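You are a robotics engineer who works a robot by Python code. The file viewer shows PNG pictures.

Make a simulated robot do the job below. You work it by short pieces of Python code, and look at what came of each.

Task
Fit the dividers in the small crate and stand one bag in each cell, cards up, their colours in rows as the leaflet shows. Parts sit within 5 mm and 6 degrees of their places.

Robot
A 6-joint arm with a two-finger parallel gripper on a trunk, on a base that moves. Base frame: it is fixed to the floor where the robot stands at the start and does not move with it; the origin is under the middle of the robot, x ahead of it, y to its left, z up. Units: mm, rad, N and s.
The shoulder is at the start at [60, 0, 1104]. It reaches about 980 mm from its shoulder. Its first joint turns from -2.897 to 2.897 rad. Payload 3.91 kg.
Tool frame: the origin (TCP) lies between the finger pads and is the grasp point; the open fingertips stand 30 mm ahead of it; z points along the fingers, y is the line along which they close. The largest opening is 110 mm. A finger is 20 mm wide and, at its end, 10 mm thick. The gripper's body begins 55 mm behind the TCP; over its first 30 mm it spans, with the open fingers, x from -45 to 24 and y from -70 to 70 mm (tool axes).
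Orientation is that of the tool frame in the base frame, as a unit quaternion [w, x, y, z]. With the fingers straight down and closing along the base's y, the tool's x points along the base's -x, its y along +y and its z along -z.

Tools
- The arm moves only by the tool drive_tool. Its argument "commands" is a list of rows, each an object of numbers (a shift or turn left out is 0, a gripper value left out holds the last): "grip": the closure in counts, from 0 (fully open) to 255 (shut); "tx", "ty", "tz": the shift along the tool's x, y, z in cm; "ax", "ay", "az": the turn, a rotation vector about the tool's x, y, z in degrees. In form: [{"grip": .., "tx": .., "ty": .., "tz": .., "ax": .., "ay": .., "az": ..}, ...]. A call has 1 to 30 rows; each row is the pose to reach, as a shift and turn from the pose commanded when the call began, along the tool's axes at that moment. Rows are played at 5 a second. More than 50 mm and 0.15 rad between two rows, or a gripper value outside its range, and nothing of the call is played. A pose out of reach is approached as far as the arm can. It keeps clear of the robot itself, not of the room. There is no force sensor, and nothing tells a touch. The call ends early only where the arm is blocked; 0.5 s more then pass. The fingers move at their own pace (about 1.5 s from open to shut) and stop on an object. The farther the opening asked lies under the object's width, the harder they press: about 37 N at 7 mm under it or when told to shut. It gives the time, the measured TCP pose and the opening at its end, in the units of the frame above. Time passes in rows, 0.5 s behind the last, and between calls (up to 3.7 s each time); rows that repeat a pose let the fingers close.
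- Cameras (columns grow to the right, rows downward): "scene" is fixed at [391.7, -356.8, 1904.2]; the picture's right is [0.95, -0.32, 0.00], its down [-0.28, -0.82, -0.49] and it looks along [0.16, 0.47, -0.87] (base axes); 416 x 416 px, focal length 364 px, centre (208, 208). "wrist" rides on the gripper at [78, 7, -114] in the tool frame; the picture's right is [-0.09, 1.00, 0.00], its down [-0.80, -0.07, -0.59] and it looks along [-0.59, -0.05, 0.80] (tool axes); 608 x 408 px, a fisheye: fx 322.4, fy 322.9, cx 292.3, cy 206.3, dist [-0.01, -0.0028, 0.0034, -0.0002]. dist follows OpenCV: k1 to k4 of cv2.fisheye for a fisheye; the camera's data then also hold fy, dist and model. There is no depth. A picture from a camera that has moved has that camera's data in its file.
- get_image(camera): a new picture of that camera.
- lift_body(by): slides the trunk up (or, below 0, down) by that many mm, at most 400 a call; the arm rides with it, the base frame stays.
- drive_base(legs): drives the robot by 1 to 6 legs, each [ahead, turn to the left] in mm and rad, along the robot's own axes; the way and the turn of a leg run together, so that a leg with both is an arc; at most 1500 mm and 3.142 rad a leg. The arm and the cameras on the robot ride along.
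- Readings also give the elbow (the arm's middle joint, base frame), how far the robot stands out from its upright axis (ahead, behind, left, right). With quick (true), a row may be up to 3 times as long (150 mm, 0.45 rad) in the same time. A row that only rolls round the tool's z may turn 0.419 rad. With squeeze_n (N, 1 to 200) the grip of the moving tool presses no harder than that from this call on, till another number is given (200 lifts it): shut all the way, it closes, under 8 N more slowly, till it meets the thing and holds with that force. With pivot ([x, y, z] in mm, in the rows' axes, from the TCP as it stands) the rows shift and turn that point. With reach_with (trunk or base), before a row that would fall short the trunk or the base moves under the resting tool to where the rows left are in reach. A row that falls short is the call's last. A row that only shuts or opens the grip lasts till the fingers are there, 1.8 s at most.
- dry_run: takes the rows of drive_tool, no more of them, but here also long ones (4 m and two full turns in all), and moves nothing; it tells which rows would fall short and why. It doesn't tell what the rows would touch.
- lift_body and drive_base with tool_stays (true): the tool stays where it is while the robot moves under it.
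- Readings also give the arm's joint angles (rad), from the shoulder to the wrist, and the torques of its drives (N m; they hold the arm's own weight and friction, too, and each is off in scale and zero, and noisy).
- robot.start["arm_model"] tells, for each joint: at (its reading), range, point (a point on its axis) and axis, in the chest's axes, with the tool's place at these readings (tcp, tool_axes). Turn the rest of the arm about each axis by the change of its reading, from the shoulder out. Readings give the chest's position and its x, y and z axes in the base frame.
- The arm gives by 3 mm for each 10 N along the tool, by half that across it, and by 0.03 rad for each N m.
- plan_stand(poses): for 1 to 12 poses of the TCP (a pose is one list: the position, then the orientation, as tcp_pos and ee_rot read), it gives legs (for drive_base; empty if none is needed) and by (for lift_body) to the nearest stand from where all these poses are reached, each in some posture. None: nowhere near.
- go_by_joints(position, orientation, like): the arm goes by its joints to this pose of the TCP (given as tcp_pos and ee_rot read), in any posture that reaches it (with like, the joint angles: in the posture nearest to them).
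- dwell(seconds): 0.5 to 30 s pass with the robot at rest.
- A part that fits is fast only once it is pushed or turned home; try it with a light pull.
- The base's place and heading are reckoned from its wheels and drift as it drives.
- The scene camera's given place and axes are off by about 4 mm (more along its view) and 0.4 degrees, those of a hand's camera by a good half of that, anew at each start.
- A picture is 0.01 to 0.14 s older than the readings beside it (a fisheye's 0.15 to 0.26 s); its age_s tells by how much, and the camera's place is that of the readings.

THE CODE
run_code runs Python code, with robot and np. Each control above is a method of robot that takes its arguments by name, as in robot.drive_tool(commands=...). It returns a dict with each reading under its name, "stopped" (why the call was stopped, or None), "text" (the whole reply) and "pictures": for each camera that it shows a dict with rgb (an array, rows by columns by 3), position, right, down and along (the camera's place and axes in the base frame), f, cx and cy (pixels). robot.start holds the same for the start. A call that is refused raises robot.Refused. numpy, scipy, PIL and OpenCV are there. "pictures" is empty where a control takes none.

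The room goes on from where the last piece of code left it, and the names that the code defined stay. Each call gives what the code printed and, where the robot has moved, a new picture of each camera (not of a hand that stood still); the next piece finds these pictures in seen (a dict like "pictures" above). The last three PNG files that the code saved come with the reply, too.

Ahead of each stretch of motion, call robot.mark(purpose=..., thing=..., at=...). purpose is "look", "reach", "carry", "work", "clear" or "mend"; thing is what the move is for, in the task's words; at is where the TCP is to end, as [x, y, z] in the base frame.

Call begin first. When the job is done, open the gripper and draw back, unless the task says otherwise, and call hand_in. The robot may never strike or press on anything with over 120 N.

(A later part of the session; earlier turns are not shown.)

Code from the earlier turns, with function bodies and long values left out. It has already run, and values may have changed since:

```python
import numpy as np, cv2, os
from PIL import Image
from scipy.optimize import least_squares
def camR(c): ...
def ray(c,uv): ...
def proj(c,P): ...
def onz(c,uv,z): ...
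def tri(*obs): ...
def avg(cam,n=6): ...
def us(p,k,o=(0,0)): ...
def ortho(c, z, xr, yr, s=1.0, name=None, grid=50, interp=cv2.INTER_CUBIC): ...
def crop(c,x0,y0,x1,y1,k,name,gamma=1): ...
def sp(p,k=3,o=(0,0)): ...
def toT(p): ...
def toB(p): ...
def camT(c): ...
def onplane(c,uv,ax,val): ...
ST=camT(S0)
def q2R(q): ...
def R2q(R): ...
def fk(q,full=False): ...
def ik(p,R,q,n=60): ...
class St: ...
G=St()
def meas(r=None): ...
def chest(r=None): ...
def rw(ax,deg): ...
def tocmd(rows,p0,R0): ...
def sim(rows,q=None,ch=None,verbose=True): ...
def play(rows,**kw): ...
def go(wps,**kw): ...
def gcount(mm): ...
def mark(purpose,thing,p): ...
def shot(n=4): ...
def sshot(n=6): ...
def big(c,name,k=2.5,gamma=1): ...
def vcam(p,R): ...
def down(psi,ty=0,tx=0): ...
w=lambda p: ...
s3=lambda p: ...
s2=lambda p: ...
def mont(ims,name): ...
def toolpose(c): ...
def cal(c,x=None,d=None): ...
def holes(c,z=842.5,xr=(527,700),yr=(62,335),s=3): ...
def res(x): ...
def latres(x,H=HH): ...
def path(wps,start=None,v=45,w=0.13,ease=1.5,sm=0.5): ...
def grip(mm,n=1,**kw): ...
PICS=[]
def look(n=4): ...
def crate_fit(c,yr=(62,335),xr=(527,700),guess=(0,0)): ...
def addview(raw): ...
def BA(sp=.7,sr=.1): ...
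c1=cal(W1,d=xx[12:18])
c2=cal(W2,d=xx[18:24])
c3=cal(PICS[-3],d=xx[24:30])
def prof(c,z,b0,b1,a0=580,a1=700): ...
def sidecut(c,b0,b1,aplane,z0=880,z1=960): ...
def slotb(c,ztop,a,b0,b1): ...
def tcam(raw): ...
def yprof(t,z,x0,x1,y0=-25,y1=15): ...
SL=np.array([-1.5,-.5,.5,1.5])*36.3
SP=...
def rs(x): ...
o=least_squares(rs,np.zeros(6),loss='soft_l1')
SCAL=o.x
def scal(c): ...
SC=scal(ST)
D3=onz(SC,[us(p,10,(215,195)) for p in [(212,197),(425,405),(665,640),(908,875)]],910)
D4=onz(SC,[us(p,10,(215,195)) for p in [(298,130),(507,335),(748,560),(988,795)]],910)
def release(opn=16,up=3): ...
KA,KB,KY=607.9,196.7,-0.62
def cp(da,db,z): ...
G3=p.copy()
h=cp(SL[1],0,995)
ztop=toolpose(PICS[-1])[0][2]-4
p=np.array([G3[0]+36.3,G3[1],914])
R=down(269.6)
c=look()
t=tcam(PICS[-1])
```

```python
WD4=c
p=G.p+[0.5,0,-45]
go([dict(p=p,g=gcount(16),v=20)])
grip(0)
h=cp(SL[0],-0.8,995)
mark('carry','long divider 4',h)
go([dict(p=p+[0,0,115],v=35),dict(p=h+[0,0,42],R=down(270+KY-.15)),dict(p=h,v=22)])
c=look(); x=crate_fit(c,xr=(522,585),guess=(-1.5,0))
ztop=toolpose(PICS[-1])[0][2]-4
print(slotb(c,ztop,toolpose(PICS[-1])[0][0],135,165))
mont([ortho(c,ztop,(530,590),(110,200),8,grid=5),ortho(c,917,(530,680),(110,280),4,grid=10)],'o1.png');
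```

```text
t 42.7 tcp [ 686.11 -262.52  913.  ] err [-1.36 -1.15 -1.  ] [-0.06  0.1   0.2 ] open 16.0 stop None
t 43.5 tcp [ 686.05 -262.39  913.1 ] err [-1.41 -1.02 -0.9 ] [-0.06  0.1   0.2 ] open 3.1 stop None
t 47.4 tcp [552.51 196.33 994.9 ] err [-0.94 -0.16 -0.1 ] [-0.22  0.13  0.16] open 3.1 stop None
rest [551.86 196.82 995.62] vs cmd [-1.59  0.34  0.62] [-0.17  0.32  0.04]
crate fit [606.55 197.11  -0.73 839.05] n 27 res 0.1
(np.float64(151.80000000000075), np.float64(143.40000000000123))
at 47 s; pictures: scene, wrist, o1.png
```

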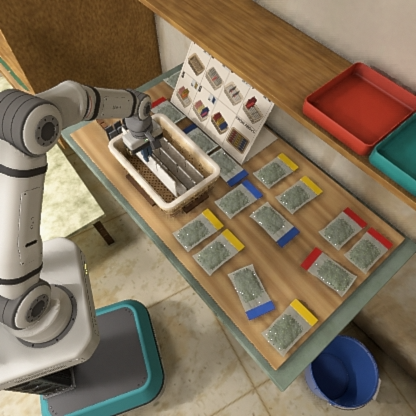

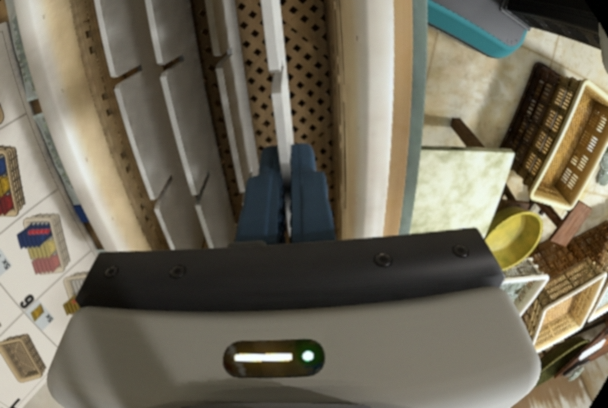

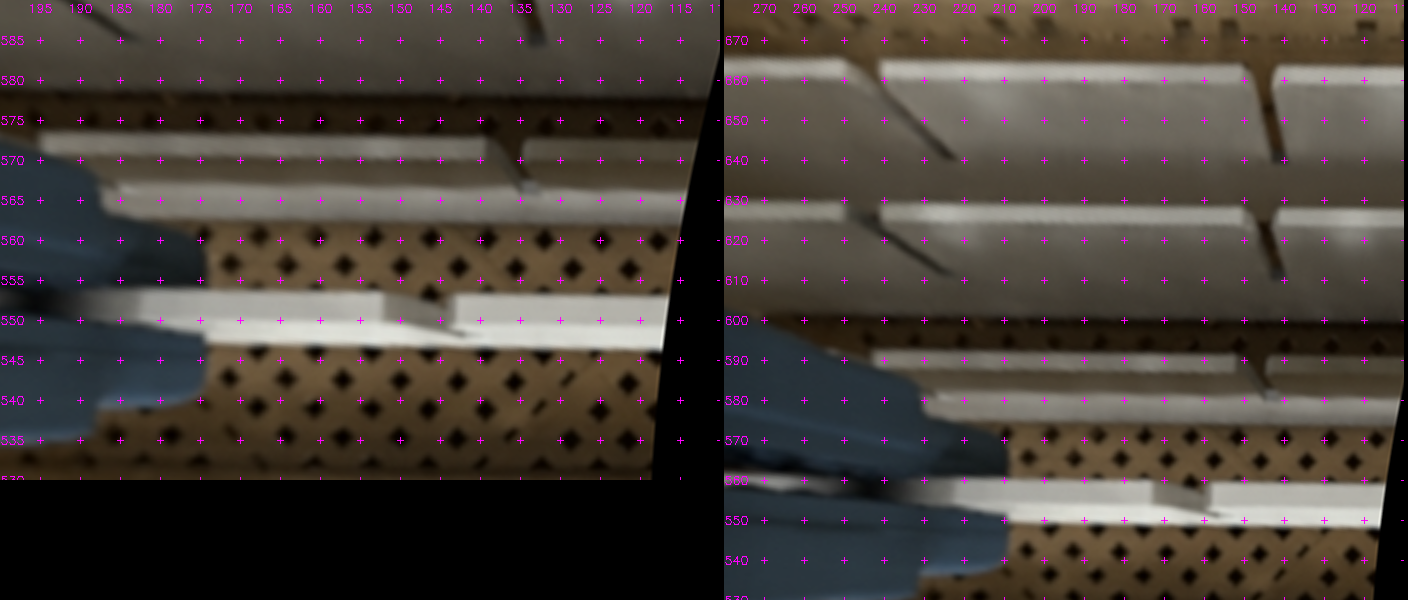

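```python
p=G.p+[0.6,0,0]
mark('carry','long divider 4',[p[0],p[1],922])
go([dict(p=[p[0],p[1],970],v=12),dict(p=[p[0],p[1],933],v=20),dict(p=[p[0],p[1],922],v=6)])
c=look(); print(G.r['joint torques']); t=tcam(PICS[-1]); ortho(t,4,(-40,90),(-120,30),6,'o1.png',grid=10)
assert meas()[0][2]<928
mark('clear','long divider 4',G.p+[0,0,60]); release(up=2)
p=[575,375,1020]; R=down(235,-8)
mark('reach','cross divider 1',p)
go([dict(p=G.p+[0,0,65],v=30),dict(p=p,R=R,g=gcount(30))])
c=look(6); big(c,'w.png',gamma=0.8); WK=c
```

```text
t 49.0 tcp [552.62 197.15 923.5 ] err [-1.42  0.66  1.5 ] [ 0.13 -0.19  0.16] open 3.1 stop None
rest [553.5  196.67 925.01] vs cmd [-0.55  0.18  3.01] [ 0.08 -0.02  0.16]
[-0.41, -19.94, -1.8, -4.27, -0.08, -0.13, -0.03]
t 49.8 tcp [551.51 197.6  923.7 ] err [-2.54  1.11 -0.3 ] [ 0.06 -0.1   0.16] open 16.1 stop None
t 52.1 tcp [ 573.97  376.04 1020.7 ] err [-1.03  1.04  0.7 ] [-0.18  0.02  0.01] open 33.1 stop None
rest [ 574.61  373.4  1020.45] vs cmd [-0.39 -1.6   0.45] [-0.13  0.11 -0.07]
at 52 s; pictures: scene, wrist, o1.png, w.png
```

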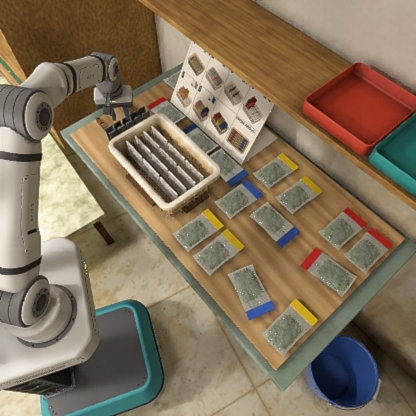

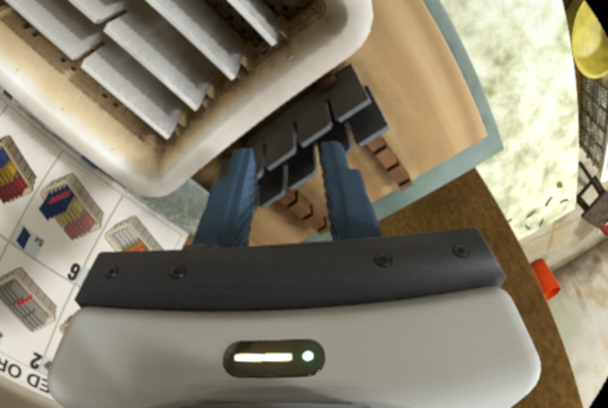

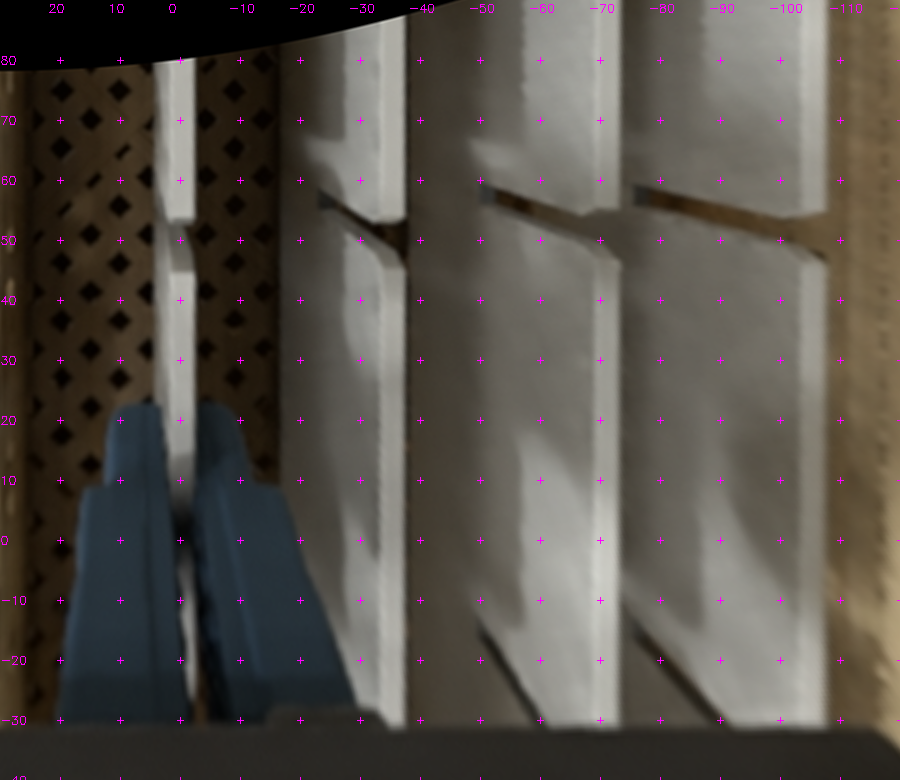

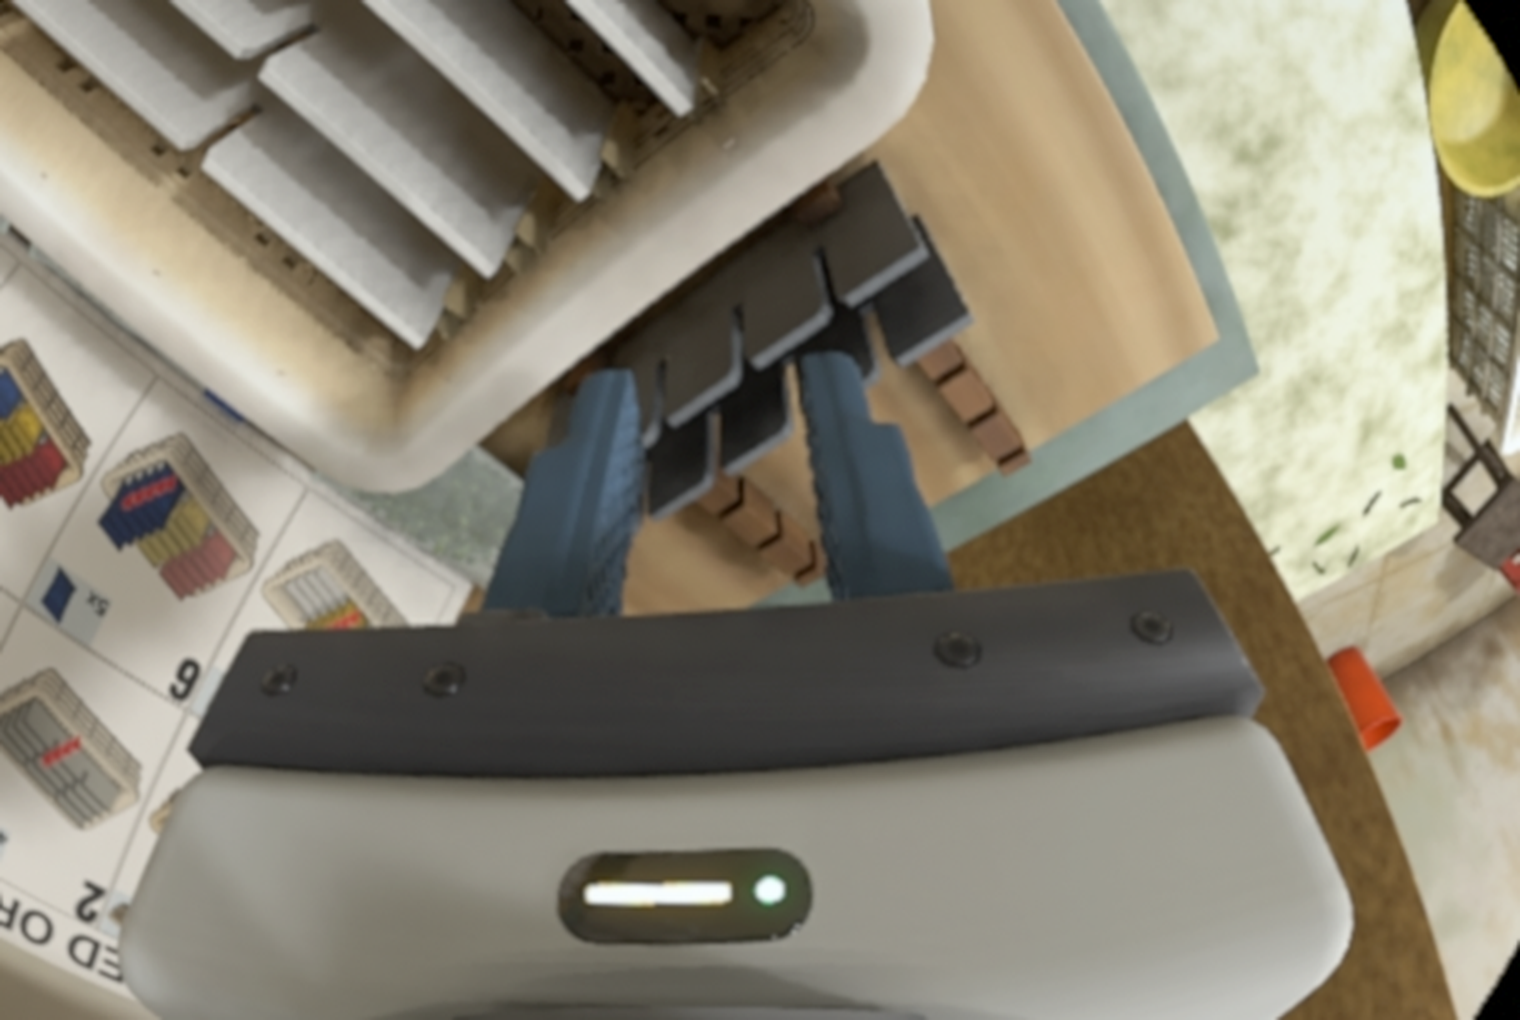

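```python
crop(WK,240,50,430,245,6,'c1.png',0.6)
S3=scal(sshot(10)); 
k=lambda p:us(p,12,(85,85))
for nm,a,b in [('A near top',(925,258),(290,580)),('B near top',(970,321),(243,525)),('B far top',(652,518),(715,262)),('bar1 end',(1020,466),(148,392)),('bar2 end',(810,577),(463,205))]:
    print(nm,tri((WK,w(a)),(SC,k(b))))
print('wood corner',tri((WK,w((1220,338))),(SC,sp((212,402)))),'green',tri((WK,w((1259,371))),(SC,sp((181,397)))))
print('green table corner',tri((c1,w((1073,238))),(c2,w((1188,455))),(c3,(489,205))))
print('A bottom near',onz(WK,[w((876,162)),w((918,216))],832))
mont([ortho(WK,912,(480,760),(360,560),3,grid=10),ortho(WK,845,(400,760),(360,640),3,grid=20)],'o1.png')
crop(S3,85,50,175,140,11,'c3.png',0.8)
```

```text
A near top (array([532.46, 417.17, 913.61]), array([0.69, 0.69]))
B near top (array([532.74, 442.67, 915.81]), array([0.41, 0.41]))
B far top (array([735.11, 506.79, 829.35]), array([9.88, 9.88]))
bar1 end (array([555.39, 556.24, 865.99]), array([0.59, 0.59]))
bar2 end (array([693.79, 593.36, 827.58]), array([3.28, 3.28]))
wood corner (array([441.36, 577.14, 839.47]), array([0.54, 0.54])) green (array([419.94, 636.03, 815.34]), array([0., 0.]))
green table corner (array([-103.47,  528.22,  363.37]), array([3.19, 3.83, 3.57]))
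A bottom near [[532.52 415.37 832.  ]
 [532.27 444.09 832.  ]]
at 52 s; pictures: c1.png, o1.png, c3.png
```

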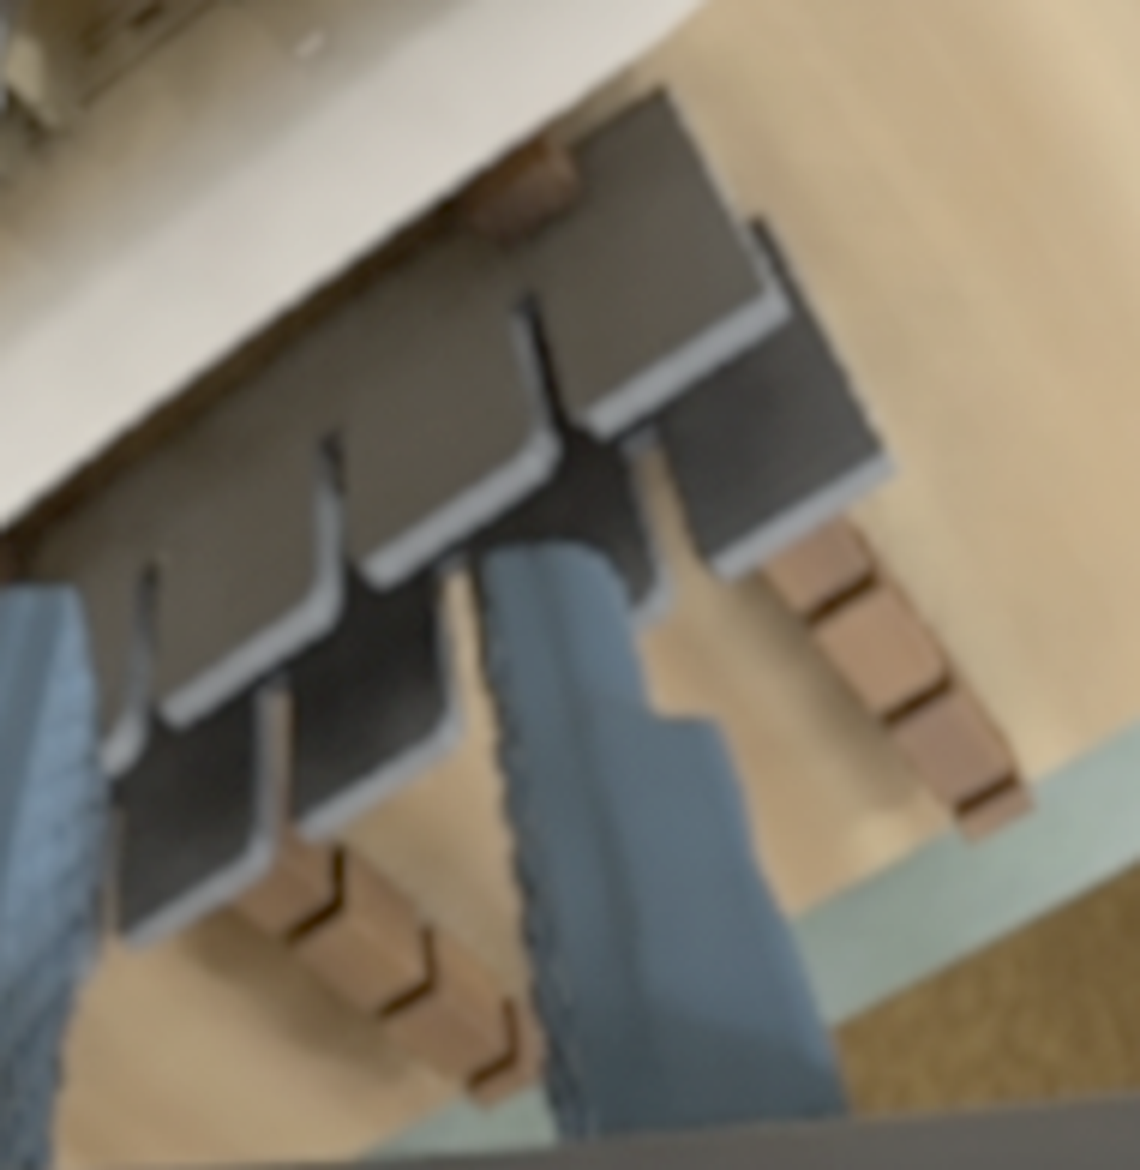

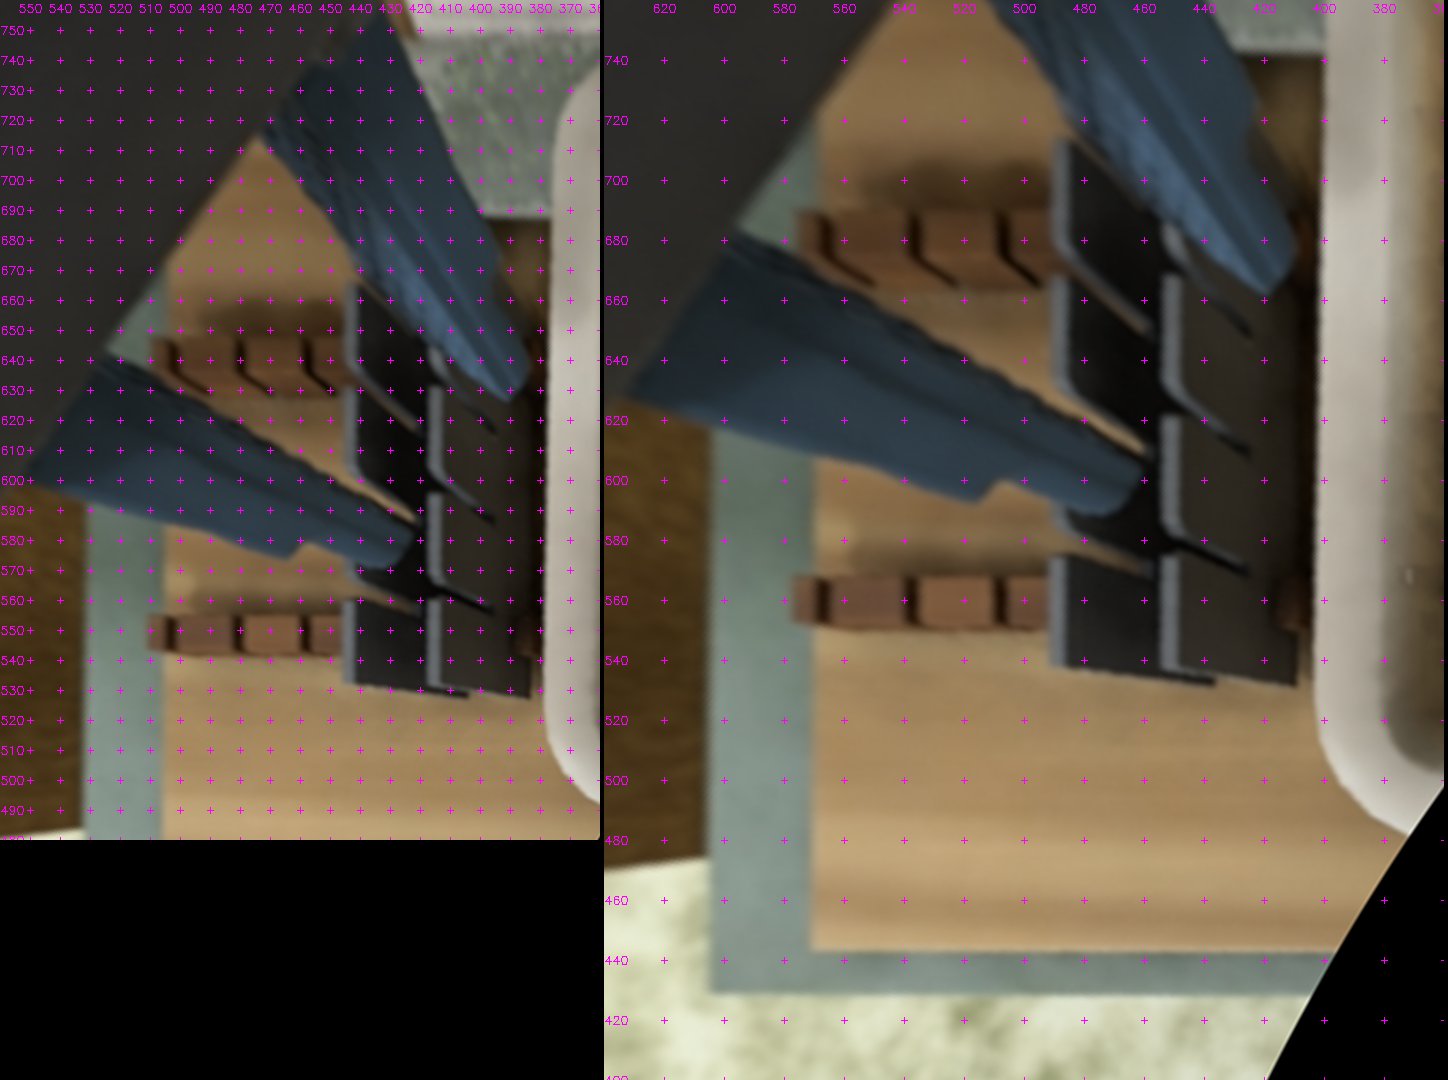

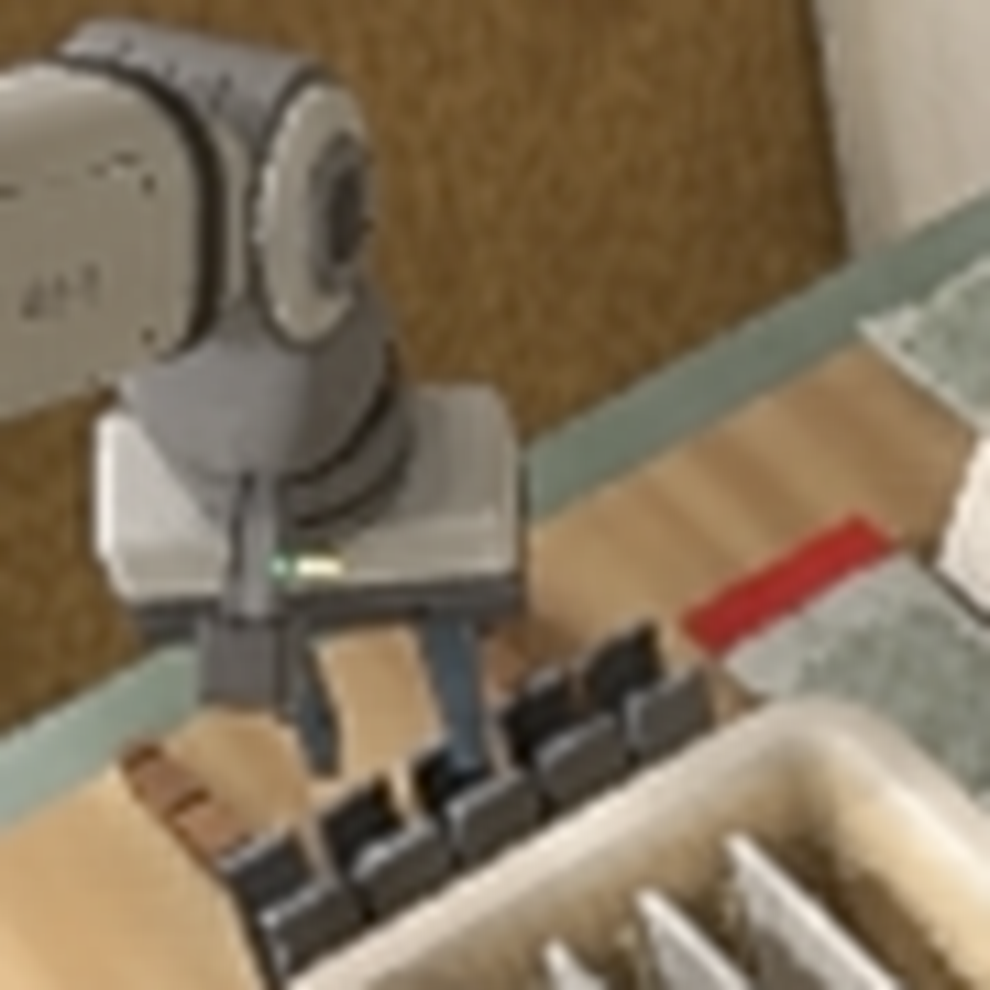

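```python
RD=down(180,-80); print(RD)      # hand pointing away from the robot, 10 deg down, camera below
RU=rw('x',180)@RD; print(RU)
gA=np.array([518,415.5,878.])
pre=gA-RD[:,2]*45
r1=path([dict(p=[520,405,1000],R=down(205,-40),g=gcount(22)),dict(p=pre+[-8,0,35],R=RD),dict(p=pre,v=20)]); Q1,_=sim(r1)
for sgn in (1,-1):
    r2=path([dict(p=gA),dict(p=gA+[0,0,110]),dict(p=gA+[0,35,125],R=rw('x',90*sgn)@RD),dict(p=gA+[0,70,110],R=RU),dict(p=gA+[0,70,17])],start=r1[-1]); Q2,_=sim(r2,Q1[-1])
print(robot.dry_run(commands=tocmd(r1,G.p,G.R))['text'])
# rack details
Ka=onplane(WK,[us(p,6,(240,50)) for p in [(812,615),(875,572),(888,718),(948,680),(957,810),(1017,775),(293,938),(338,905),(385,1012),(432,980),(472,1085),(515,1052)]],2,861); print(Ka)
print(onplane(WK,[us(p,6,(240,50)) for p in [(338,845),(428,928),(510,1000)]],0,Ka[6,0]))
print(onplane(WK,[us(p,6,(240,50)) for p in [(665,90),(765,295),(528,300),(583,415),(550,440),(328,435),(360,570),(330,600),(150,570),(165,710)]],1,413.5))
```

```text
[[-0.17  0.    0.98]
 [ 0.    1.   -0.  ]
 [-0.98  0.   -0.17]]
[[-0.17  0.    0.98]
 [ 0.   -1.    0.  ]
 [ 0.98  0.    0.17]]
n 15 q end [-1.49  1.05  0.    1.86 -1.98  1.3   2.93] min [-1.51  0.56  0.    1.46 -2.08  0.22 -0.3 ] max [-1.03  1.05  0.    2.01  0.05  1.3   2.93] bad [(4, np.float64(0.0), [], np.float64(0.5)), (5, np.float64(0.0), [], np.float64(0.81)), (6, np.float64(0.0), [], np.float64(0.62))]
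n 31 q end [-1.48  1.27  0.    1.48 -2.07  1.56  5.94] min [-1.48  0.83  0.    1.48 -2.25  1.19  2.78] max [-1.41  1.27  0.    1.9  -2.01  1.56  5.94] bad [(5, np.float64(0.0), [6], np.float64(0.14)), (6, np.float64(0.0), [6], np.float64(0.14)), (7, np.float64(0.0), [6], np.float64(0.14)), (8, np.float64(0.0), [6], np.float64(0.14)), (9, np.float64(0.0), [6], np.float64(0.14)), (10, np.float64(0.0), [6], np.float64(0.14)), (11, np.float64(0.0), [6], np.float64(0.14)), (12, np.float64(0.0), [6], np.float64(0.13)), (13, np.float64(0.0), [6], np.float64(0.13)), (14, np.float64(0.0), [6], np.float64(0.13)), (15, np.float64(0.0), [6], np.float64(0.13)), (16, np.float64(0.0), [6], np.float64(0.13)), (17, np.float64(0.0), [6], np.float64(0.13)), (18, np.float64(0.0), [6], np.float64(0.13)), (19, np.float64(0.0), [6], np.float64(0.12)), (20, np.float64(0.0), [6], np.float64(0.12)), (21, np.float64(0.0), [6], np.float64(0.12)), (22, np.float64(0.0), [6], np.float64(0.12)), (23, np.float64(0.0), [6], np.float64(0.12)), (24, np.float64(0.0), [6], np.float64(0.12)), (25, np.float64(0.0), [6], np.float64(0.11)), (26, np.float64(0.0), [6], np.float64(0.11)), (27, np.float64(0.0), [6], np.float64(0.11)), (28, np.float64(0.0), [6], np.float64(0.07)), (29, np.float64(0.0), [6], np.float64(0.1)), (30, np.float64(0.0), [6], np.float64(0.05))]
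n 31 q end [-1.48  1.27  0.    1.48 -2.07  1.56 -0.35] min [-1.49  0.84  0.    1.48 -2.07  1.2  -0.39] max [-1.42  1.27  0.    1.88 -1.82  1.56  2.91] bad []
every row is in reach
[[562.82 495.79 861.  ]
 [549.69 495.1  861.  ]
 [563.24 523.76 861.  ]
 [550.4  523.35 861.  ]
 [563.2  551.55 861.  ]
 [550.01 551.52 861.  ]
 [677.35 495.95 861.  ]
 [665.53 494.97 861.  ]
 [676.84 523.09 861.  ]
 [664.43 522.11 861.  ]
 [676.88 551.74 861.  ]
 [664.36 549.49 861.  ]]
[[677.35 510.83 821.71]
 [677.35 541.23 822.57]
 [677.35 571.49 822.07]]
[[532.   413.5  837.42]
 [532.86 413.5  912.13]
 [563.65 413.5  873.46]
 [560.3  413.5  911.69]
 [565.5  413.5  912.26]
 [600.29 413.5  871.03]
 [596.08 413.5  911.99]
 [601.2  413.5  914.04]
 [636.07 413.5  871.82]
 [630.47 413.5  912.44]]
at 52 s; pictures: scene, wrist
```

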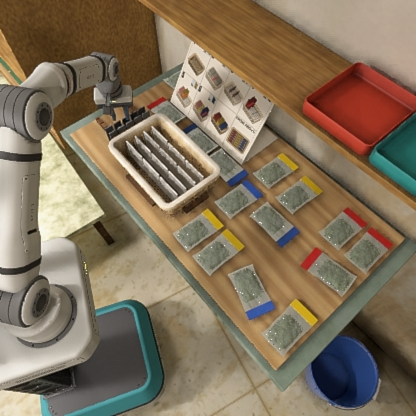

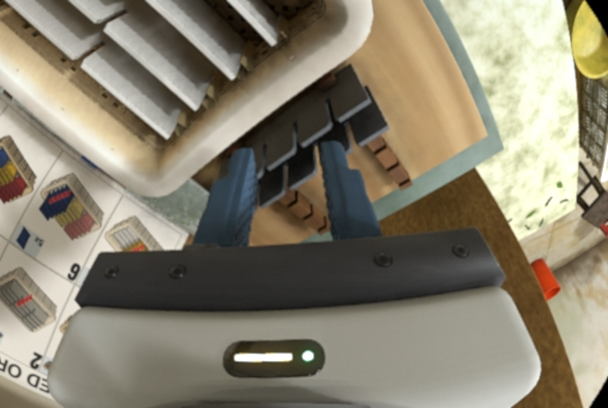

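```python
print(WK['position'])
def fw(tilt,psi,az=0): return rw('z',az)@rw('y',-tilt)@down(psi-az)
wps=[dict(p=[560,390,1030],R=fw(20,220,-15),g=gcount(26)),dict(p=[530,400,1015],R=fw(42,205,-15)),dict(p=[495,410,975],R=fw(64,190,-8)),dict(p=pre+[-3,0,30],R=RD,g=gcount(20)),dict(p=pre,v=20)]
r1=path(wps); Q1,_=sim(r1); print(Q1[:,4:])
for b in (415,430,457,485):
    print(b,sim(path([dict(p=[518,b,878])],start=r1[-1]),Q1[-1],verbose=False)[0][-1])
print(robot.dry_run(commands=tocmd(r1+path([dict(p=gA)],start=r1[-1]),G.p,G.R))['text'])
```

```text
[ 514.54  301.95 1122.87]
n 17 q end [-1.49  1.05  0.    1.86 -1.98  1.3   2.93] min [-1.5   0.65  0.    1.42 -1.98  0.76 -0.26] max [-1.04  1.05  0.    1.9  -0.    1.3   2.93] bad []
[[-0.    0.87 -0.26]
 [-0.14  0.84 -0.06]
 [-0.29  0.84  0.16]
 [-0.43  0.83  0.37]
 [-0.6   0.78  0.61]
 [-0.78  0.76  0.86]
 [-0.96  0.78  1.12]
 [-1.13  0.8   1.37]
 [-1.31  0.81  1.65]
 [-1.47  0.86  1.9 ]
 [-1.59  0.94  2.12]
 [-1.7   1.02  2.34]
 [-1.82  1.1   2.55]
 [-1.91  1.19  2.74]
 [-1.96  1.28  2.88]
 [-1.98  1.29  2.92]
 [-1.98  1.3   2.93]]
415 [-1.42  1.08  0.    1.78 -2.05  1.26  2.89]
430 [-1.43  1.09  0.    1.74 -2.03  1.25  2.86]
457 [-1.45  1.12  0.    1.65 -1.98  1.23  2.8 ]
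485 [-1.48  1.15  0.    1.56 -1.94  1.22  2.73]
every row is in reach
at 52 s; pictures: scene, wrist
```

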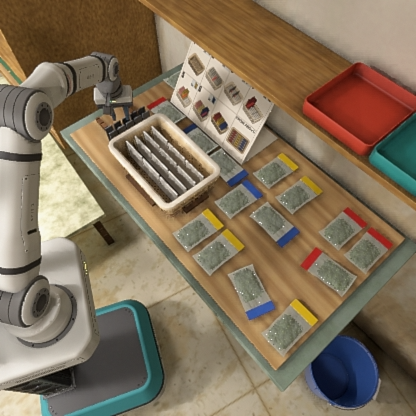

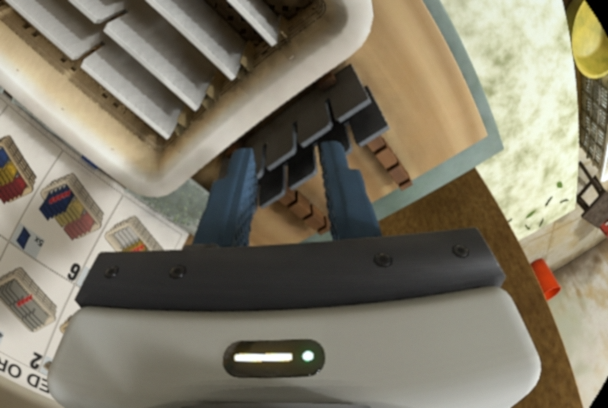

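```python
mark('reach','cross divider 1',pre)
play(r1)
c=look(6); big(c,'w.png',gamma=0.8); print(G.r['text']); S=sshot(); crop(S,40,70,170,200,8,'c3.png',0.8)
```

```text
t 56.0 tcp [470.53 415.27 885.9 ] err [-3.15 -0.23  0.09] [ 0.01 -0.24  0.23] open 19.9 stop None
rest [472.45 416.   886.73] vs cmd [-1.23  0.5   0.92] [ 0.01 -0.22  0.33]
time: 56.0
tcp_pos: [281.1, 561.1, 885.9]
ee_rot: [0.632, -0.147, 0.75, 0.124]
opening: 19.9
joint angles: [-1.499, 1.045, 0.0, 1.866, -1.981, 1.302, 2.927]
joint torques: [0.33, -25.74, -1.47, -3.13, -0.49, 1.0, -0.06]
elbow: [87.0, 364.1, 1271.8]
joints allow a turn about the tool's z of: [0.0, -5.934]
trunk travel left (down, up): [-529.0, 81.0]
robot x, y, heading: [1.6, 1.4, 0.001]
stands out: [318.0, 260.0, 595.0, 263.0]
chest position: [-0.9, 1.0, 1105.0]
chest axes: [[1.0, 0.0, 0.0], [0.0, 1.0, -0.0001], [0.0, 0.0001, 1.0]]
at 56 s; pictures: scene, wrist, w.png, c3.png
```

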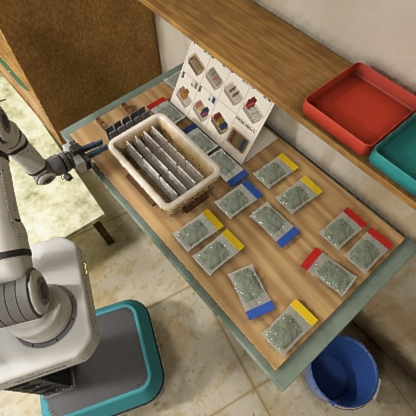

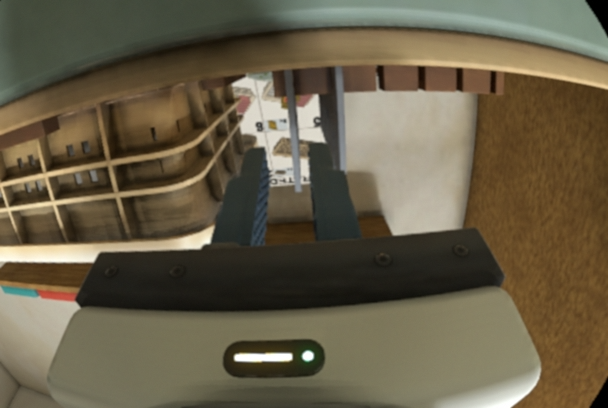

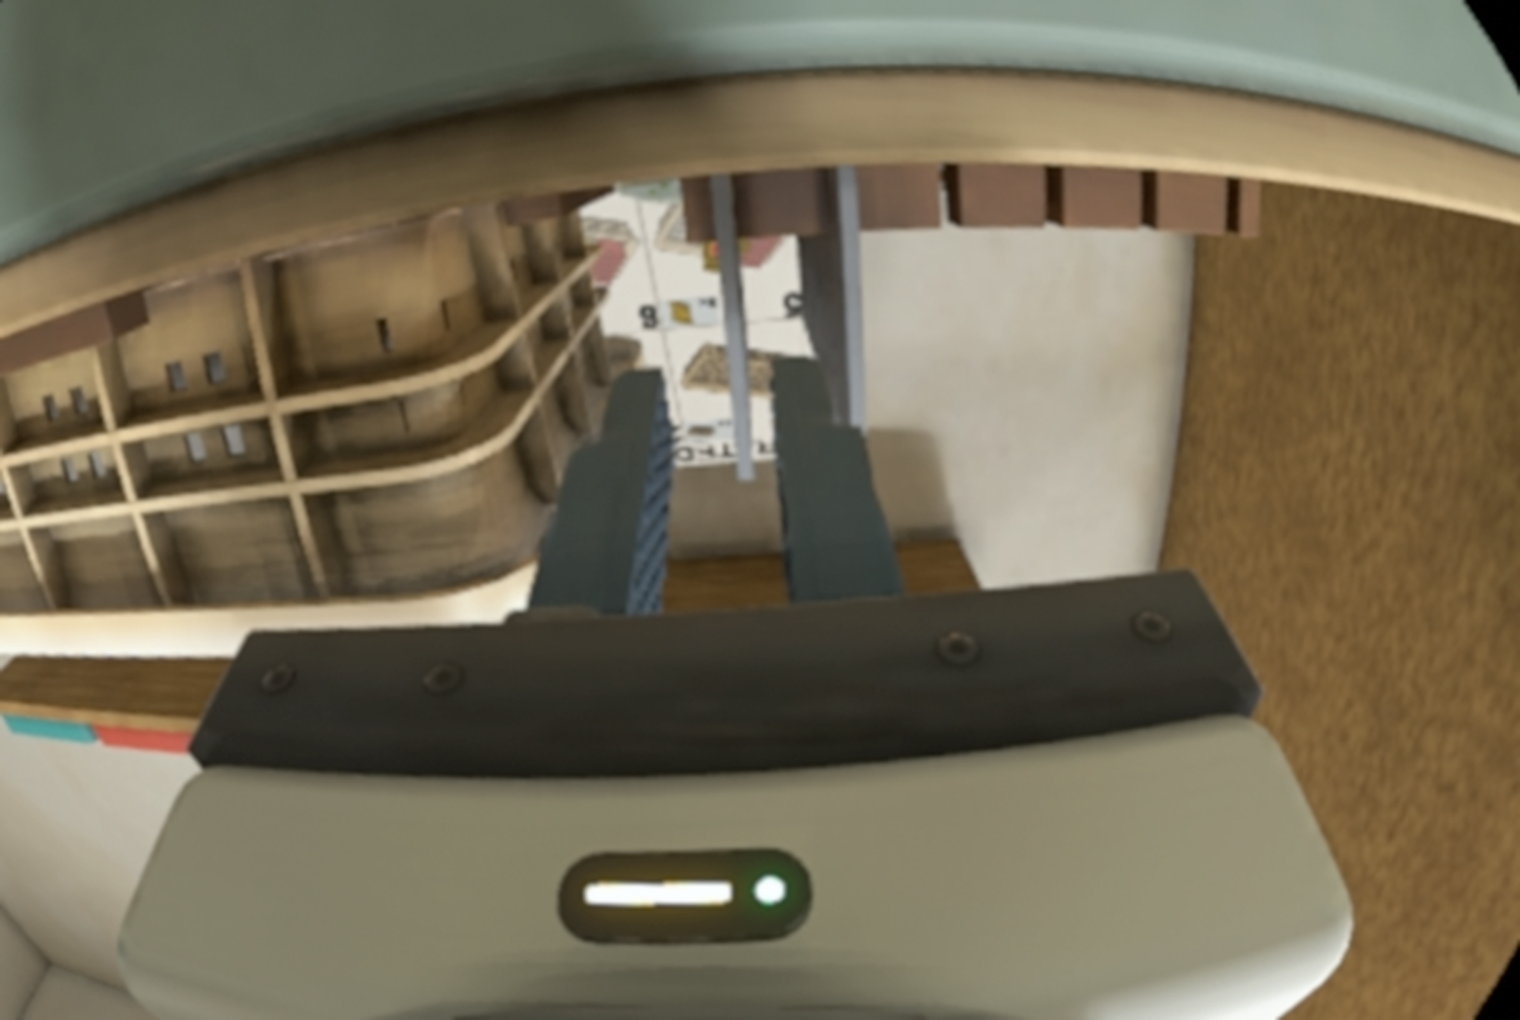

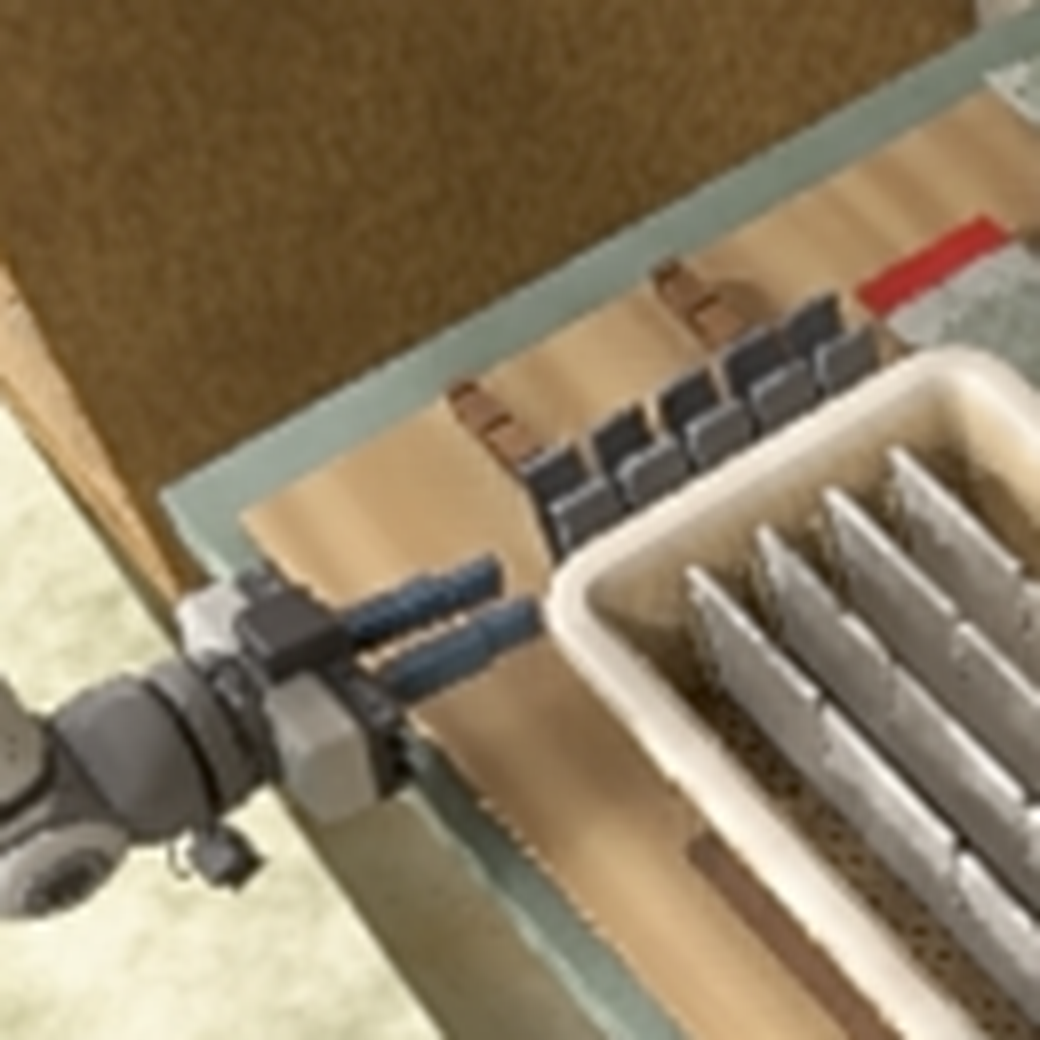

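```python
WH=c
def front(c,a,br,zr,s,name=None,grid=10):
    zs=np.arange(zr[1],zr[0],-1/s); bs=np.arange(br[1],br[0],-1/s); Z,B=np.meshgrid(zs,bs,indexing='ij')
    uv=proj(c,np.stack([np.full_like(Z,a),B,Z],-1)).astype(np.float32)
    im=cv2.remap(c['rgb'],uv[...,0],uv[...,1],cv2.INTER_CUBIC); im=(255*(im/255.)**.7).astype(np.uint8)
    for z in range(int(np.ceil(zr[0]/grid)*grid),zr[1],grid):
        cv2.putText(im,str(z),(0,int((zr[1]-z)*s)+4),0,.4,(255,0,255),1)
        for b in range(int(np.ceil(br[0]/grid)*grid),br[1],grid): cv2.drawMarker(im,(int((br[1]-b)*s),int((zr[1]-z)*s)),(255,0,255),0,6,1)
    for b in range(int(np.ceil(br[0]/grid)*grid),br[1],grid): cv2.putText(im,str(b),(int((br[1]-b)*s)-12,12),0,.4,(255,0,255),1)
    if name: Image.fromarray(im).save(name)
    return im
print(c['position'])
print('A top',tri((WK,us((775,303),6,(240,50))),(WH,w((746,480)))))
print('slot5 front',tri((WK,us((948,680),6,(240,50))),(WH,w((1148,229)))),'slot4',tri((WK,us((875,572),6,(240,50))),(WH,w((1052,226)))))
front(c,532,(390,470),(825,925),8,'o1.png',5); front(c,551,(395,575),(825,875),8,'o2.png',5)
print('wood edge',onplane(c,[w((850,148)),w((850,66))],0,440),'green',onplane(c,[w((850,20))],0,420))
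```

```text
[346.64 423.43 829.08]
A top (array([532.36, 417.69, 910.68]), array([1.56, 1.56]))
slot5 front (array([550.93, 532.65, 852.38]), array([1.72, 1.72])) slot4 (array([550.41, 503.25, 852.3 ]), array([1.5, 1.5]))
wood edge [[440.   436.34 830.45]
 [440.   437.03 820.83]] green [[420.   434.46 818.28]]
at 56 s; pictures: o1.png, o2.png
```

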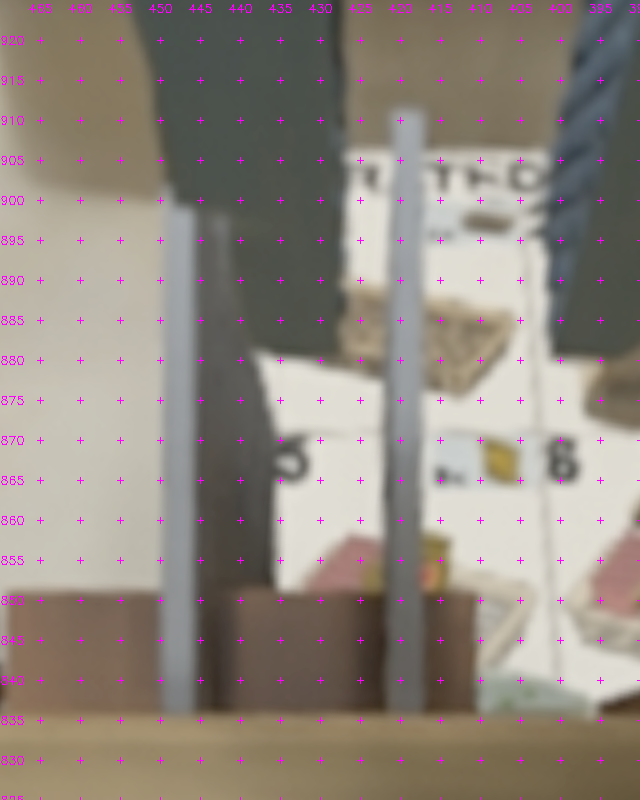

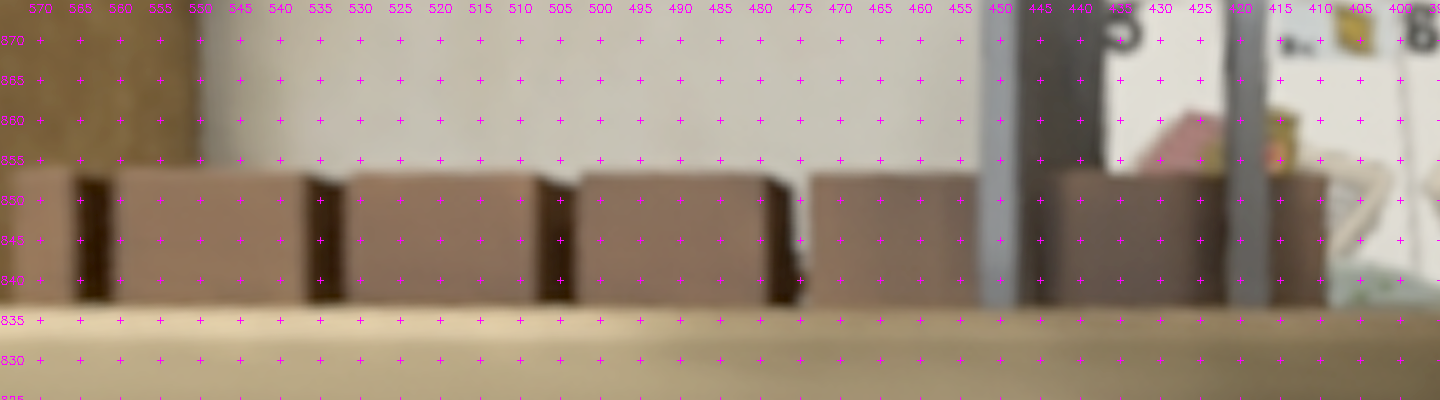

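```python
gA=np.array([520,418.8,868.])
mark('reach','cross divider 1',gA)
go([dict(p=[490,418.8,872],v=15,g=gcount(16)),dict(p=gA,v=12)])
grip(0)
c=look(); print(G.r['joint torques']); A0=PICS[-1]
mark('carry','cross divider 1',[520,490,894])
go([dict(p=gA+[0,0,30],v=15),dict(p=gA+[0,0,110],v=30)])
c=look(); A1=PICS[-1]; mont([A0['rgb'],A1['rgb']],'m.png'); S=sshot(); crop(S,40,50,170,180,8,'c3.png',0.8)
```

```text
t 57.5 tcp [518.38 419.48 868.2 ] err [-1.62  0.68  0.2 ] [ 0.01 -0.24  0.23] open 16.2 stop None
t 58.2 tcp [518.45 419.13 868.  ] err [-1.55  0.33  0.  ] [ 0.01 -0.17  0.05] open 3.0 stop None
rest [520.7  418.08 867.88] vs cmd [ 0.7  -0.72 -0.12] [-0.   -0.19  0.25]
[0.02, -25.96, -1.57, -2.76, -0.72, 1.05, -0.01]
t 59.9 tcp [517.6  419.69 979.2 ] err [-2.4   0.89  1.2 ] [ 0.01 -0.   -0.27] open 3.0 stop None
rest [519.32 418.65 980.11] vs cmd [-0.68 -0.15  2.11] [ 0.04 -0.03 -0.09]
at 60 s; pictures: scene, wrist, m.png, c3.png
```

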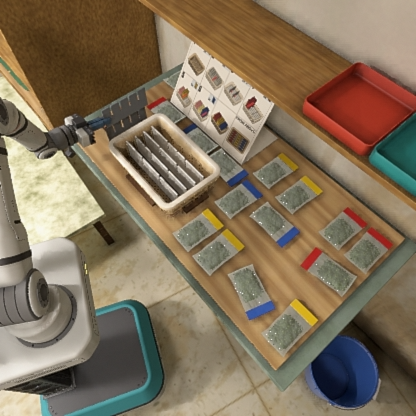

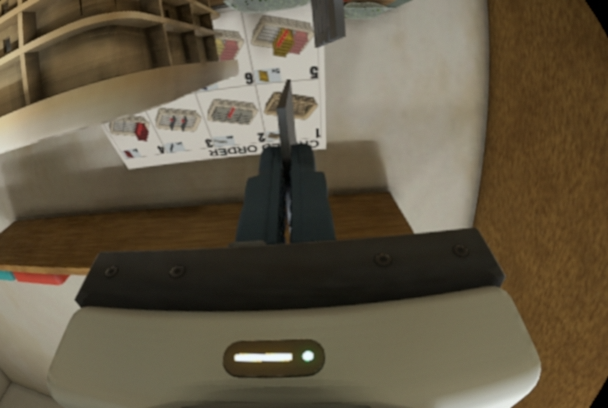

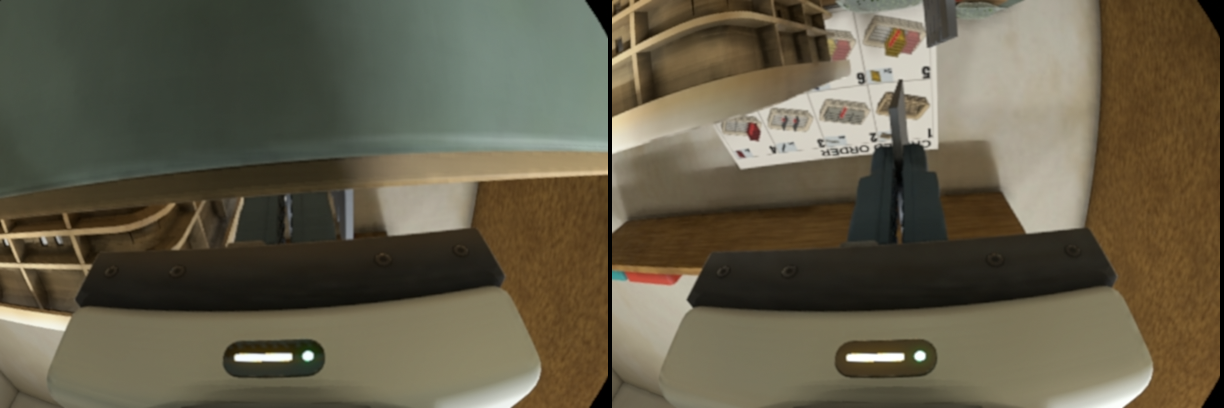

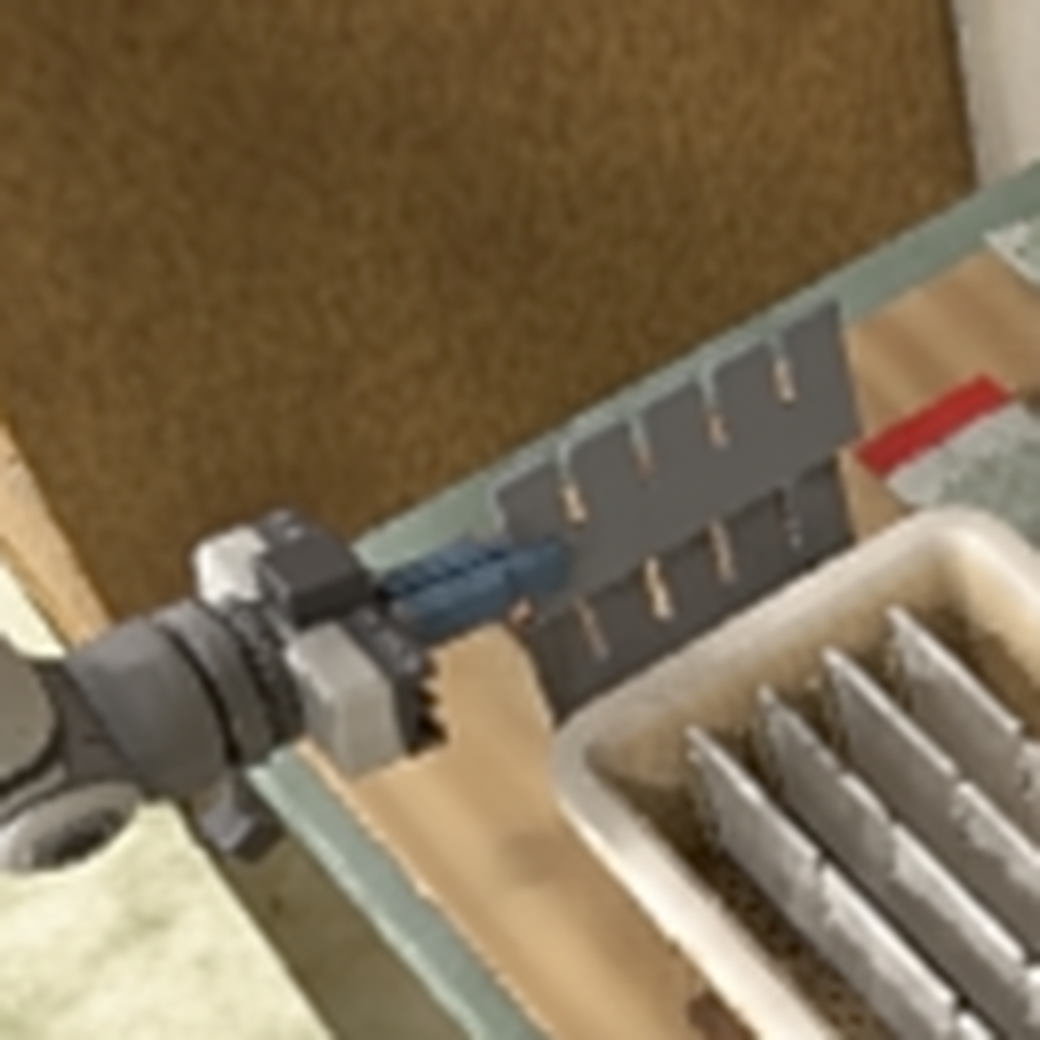

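```python
c=cal(A1); print('far bottom',onplane(c,[(289,80.5)],0,705.5),'near bottom',onplane(c,[(282.5,109)],0,532.5), 'expected z',toolpose(A1)[0][2]-38)
im=A1['rgb'][0:185,95:345][::-1,::-1]; Image.fromarray(im).resize((1500,1110),Image.LANCZOS).save('leaf.png')
pA=np.array([520,490.6,894.])
go([dict(p=[520,455,988],R=rw('x',-90)@RD),dict(p=[520,490.6,978],R=RU),dict(p=pA+[0,0,14],v=22)])
c=look(); big(c,'w.png',gamma=.8); S=scal(sshot()); crop(S,40,50,170,180,8,'c3.png',0.8); print(G.r['joint torques'])
```

```text
far bottom [[705.5  418.35 944.21]] near bottom [[532.5  419.22 944.58]] expected z 942.1079713980153
t 66.2 tcp [519.31 492.11 908.6 ] err [-0.69  1.51  0.6 ] [0.31 0.1  0.08] open 3.0 stop None
rest [520.68 491.1  908.82] vs cmd [0.68 0.5  0.82] [0.37 0.08 0.01]
[-0.79, -28.2, -1.95, -3.93, -0.55, 0.99, -0.07]
at 66 s; pictures: scene, wrist, leaf.png, w.png, c3.png
```

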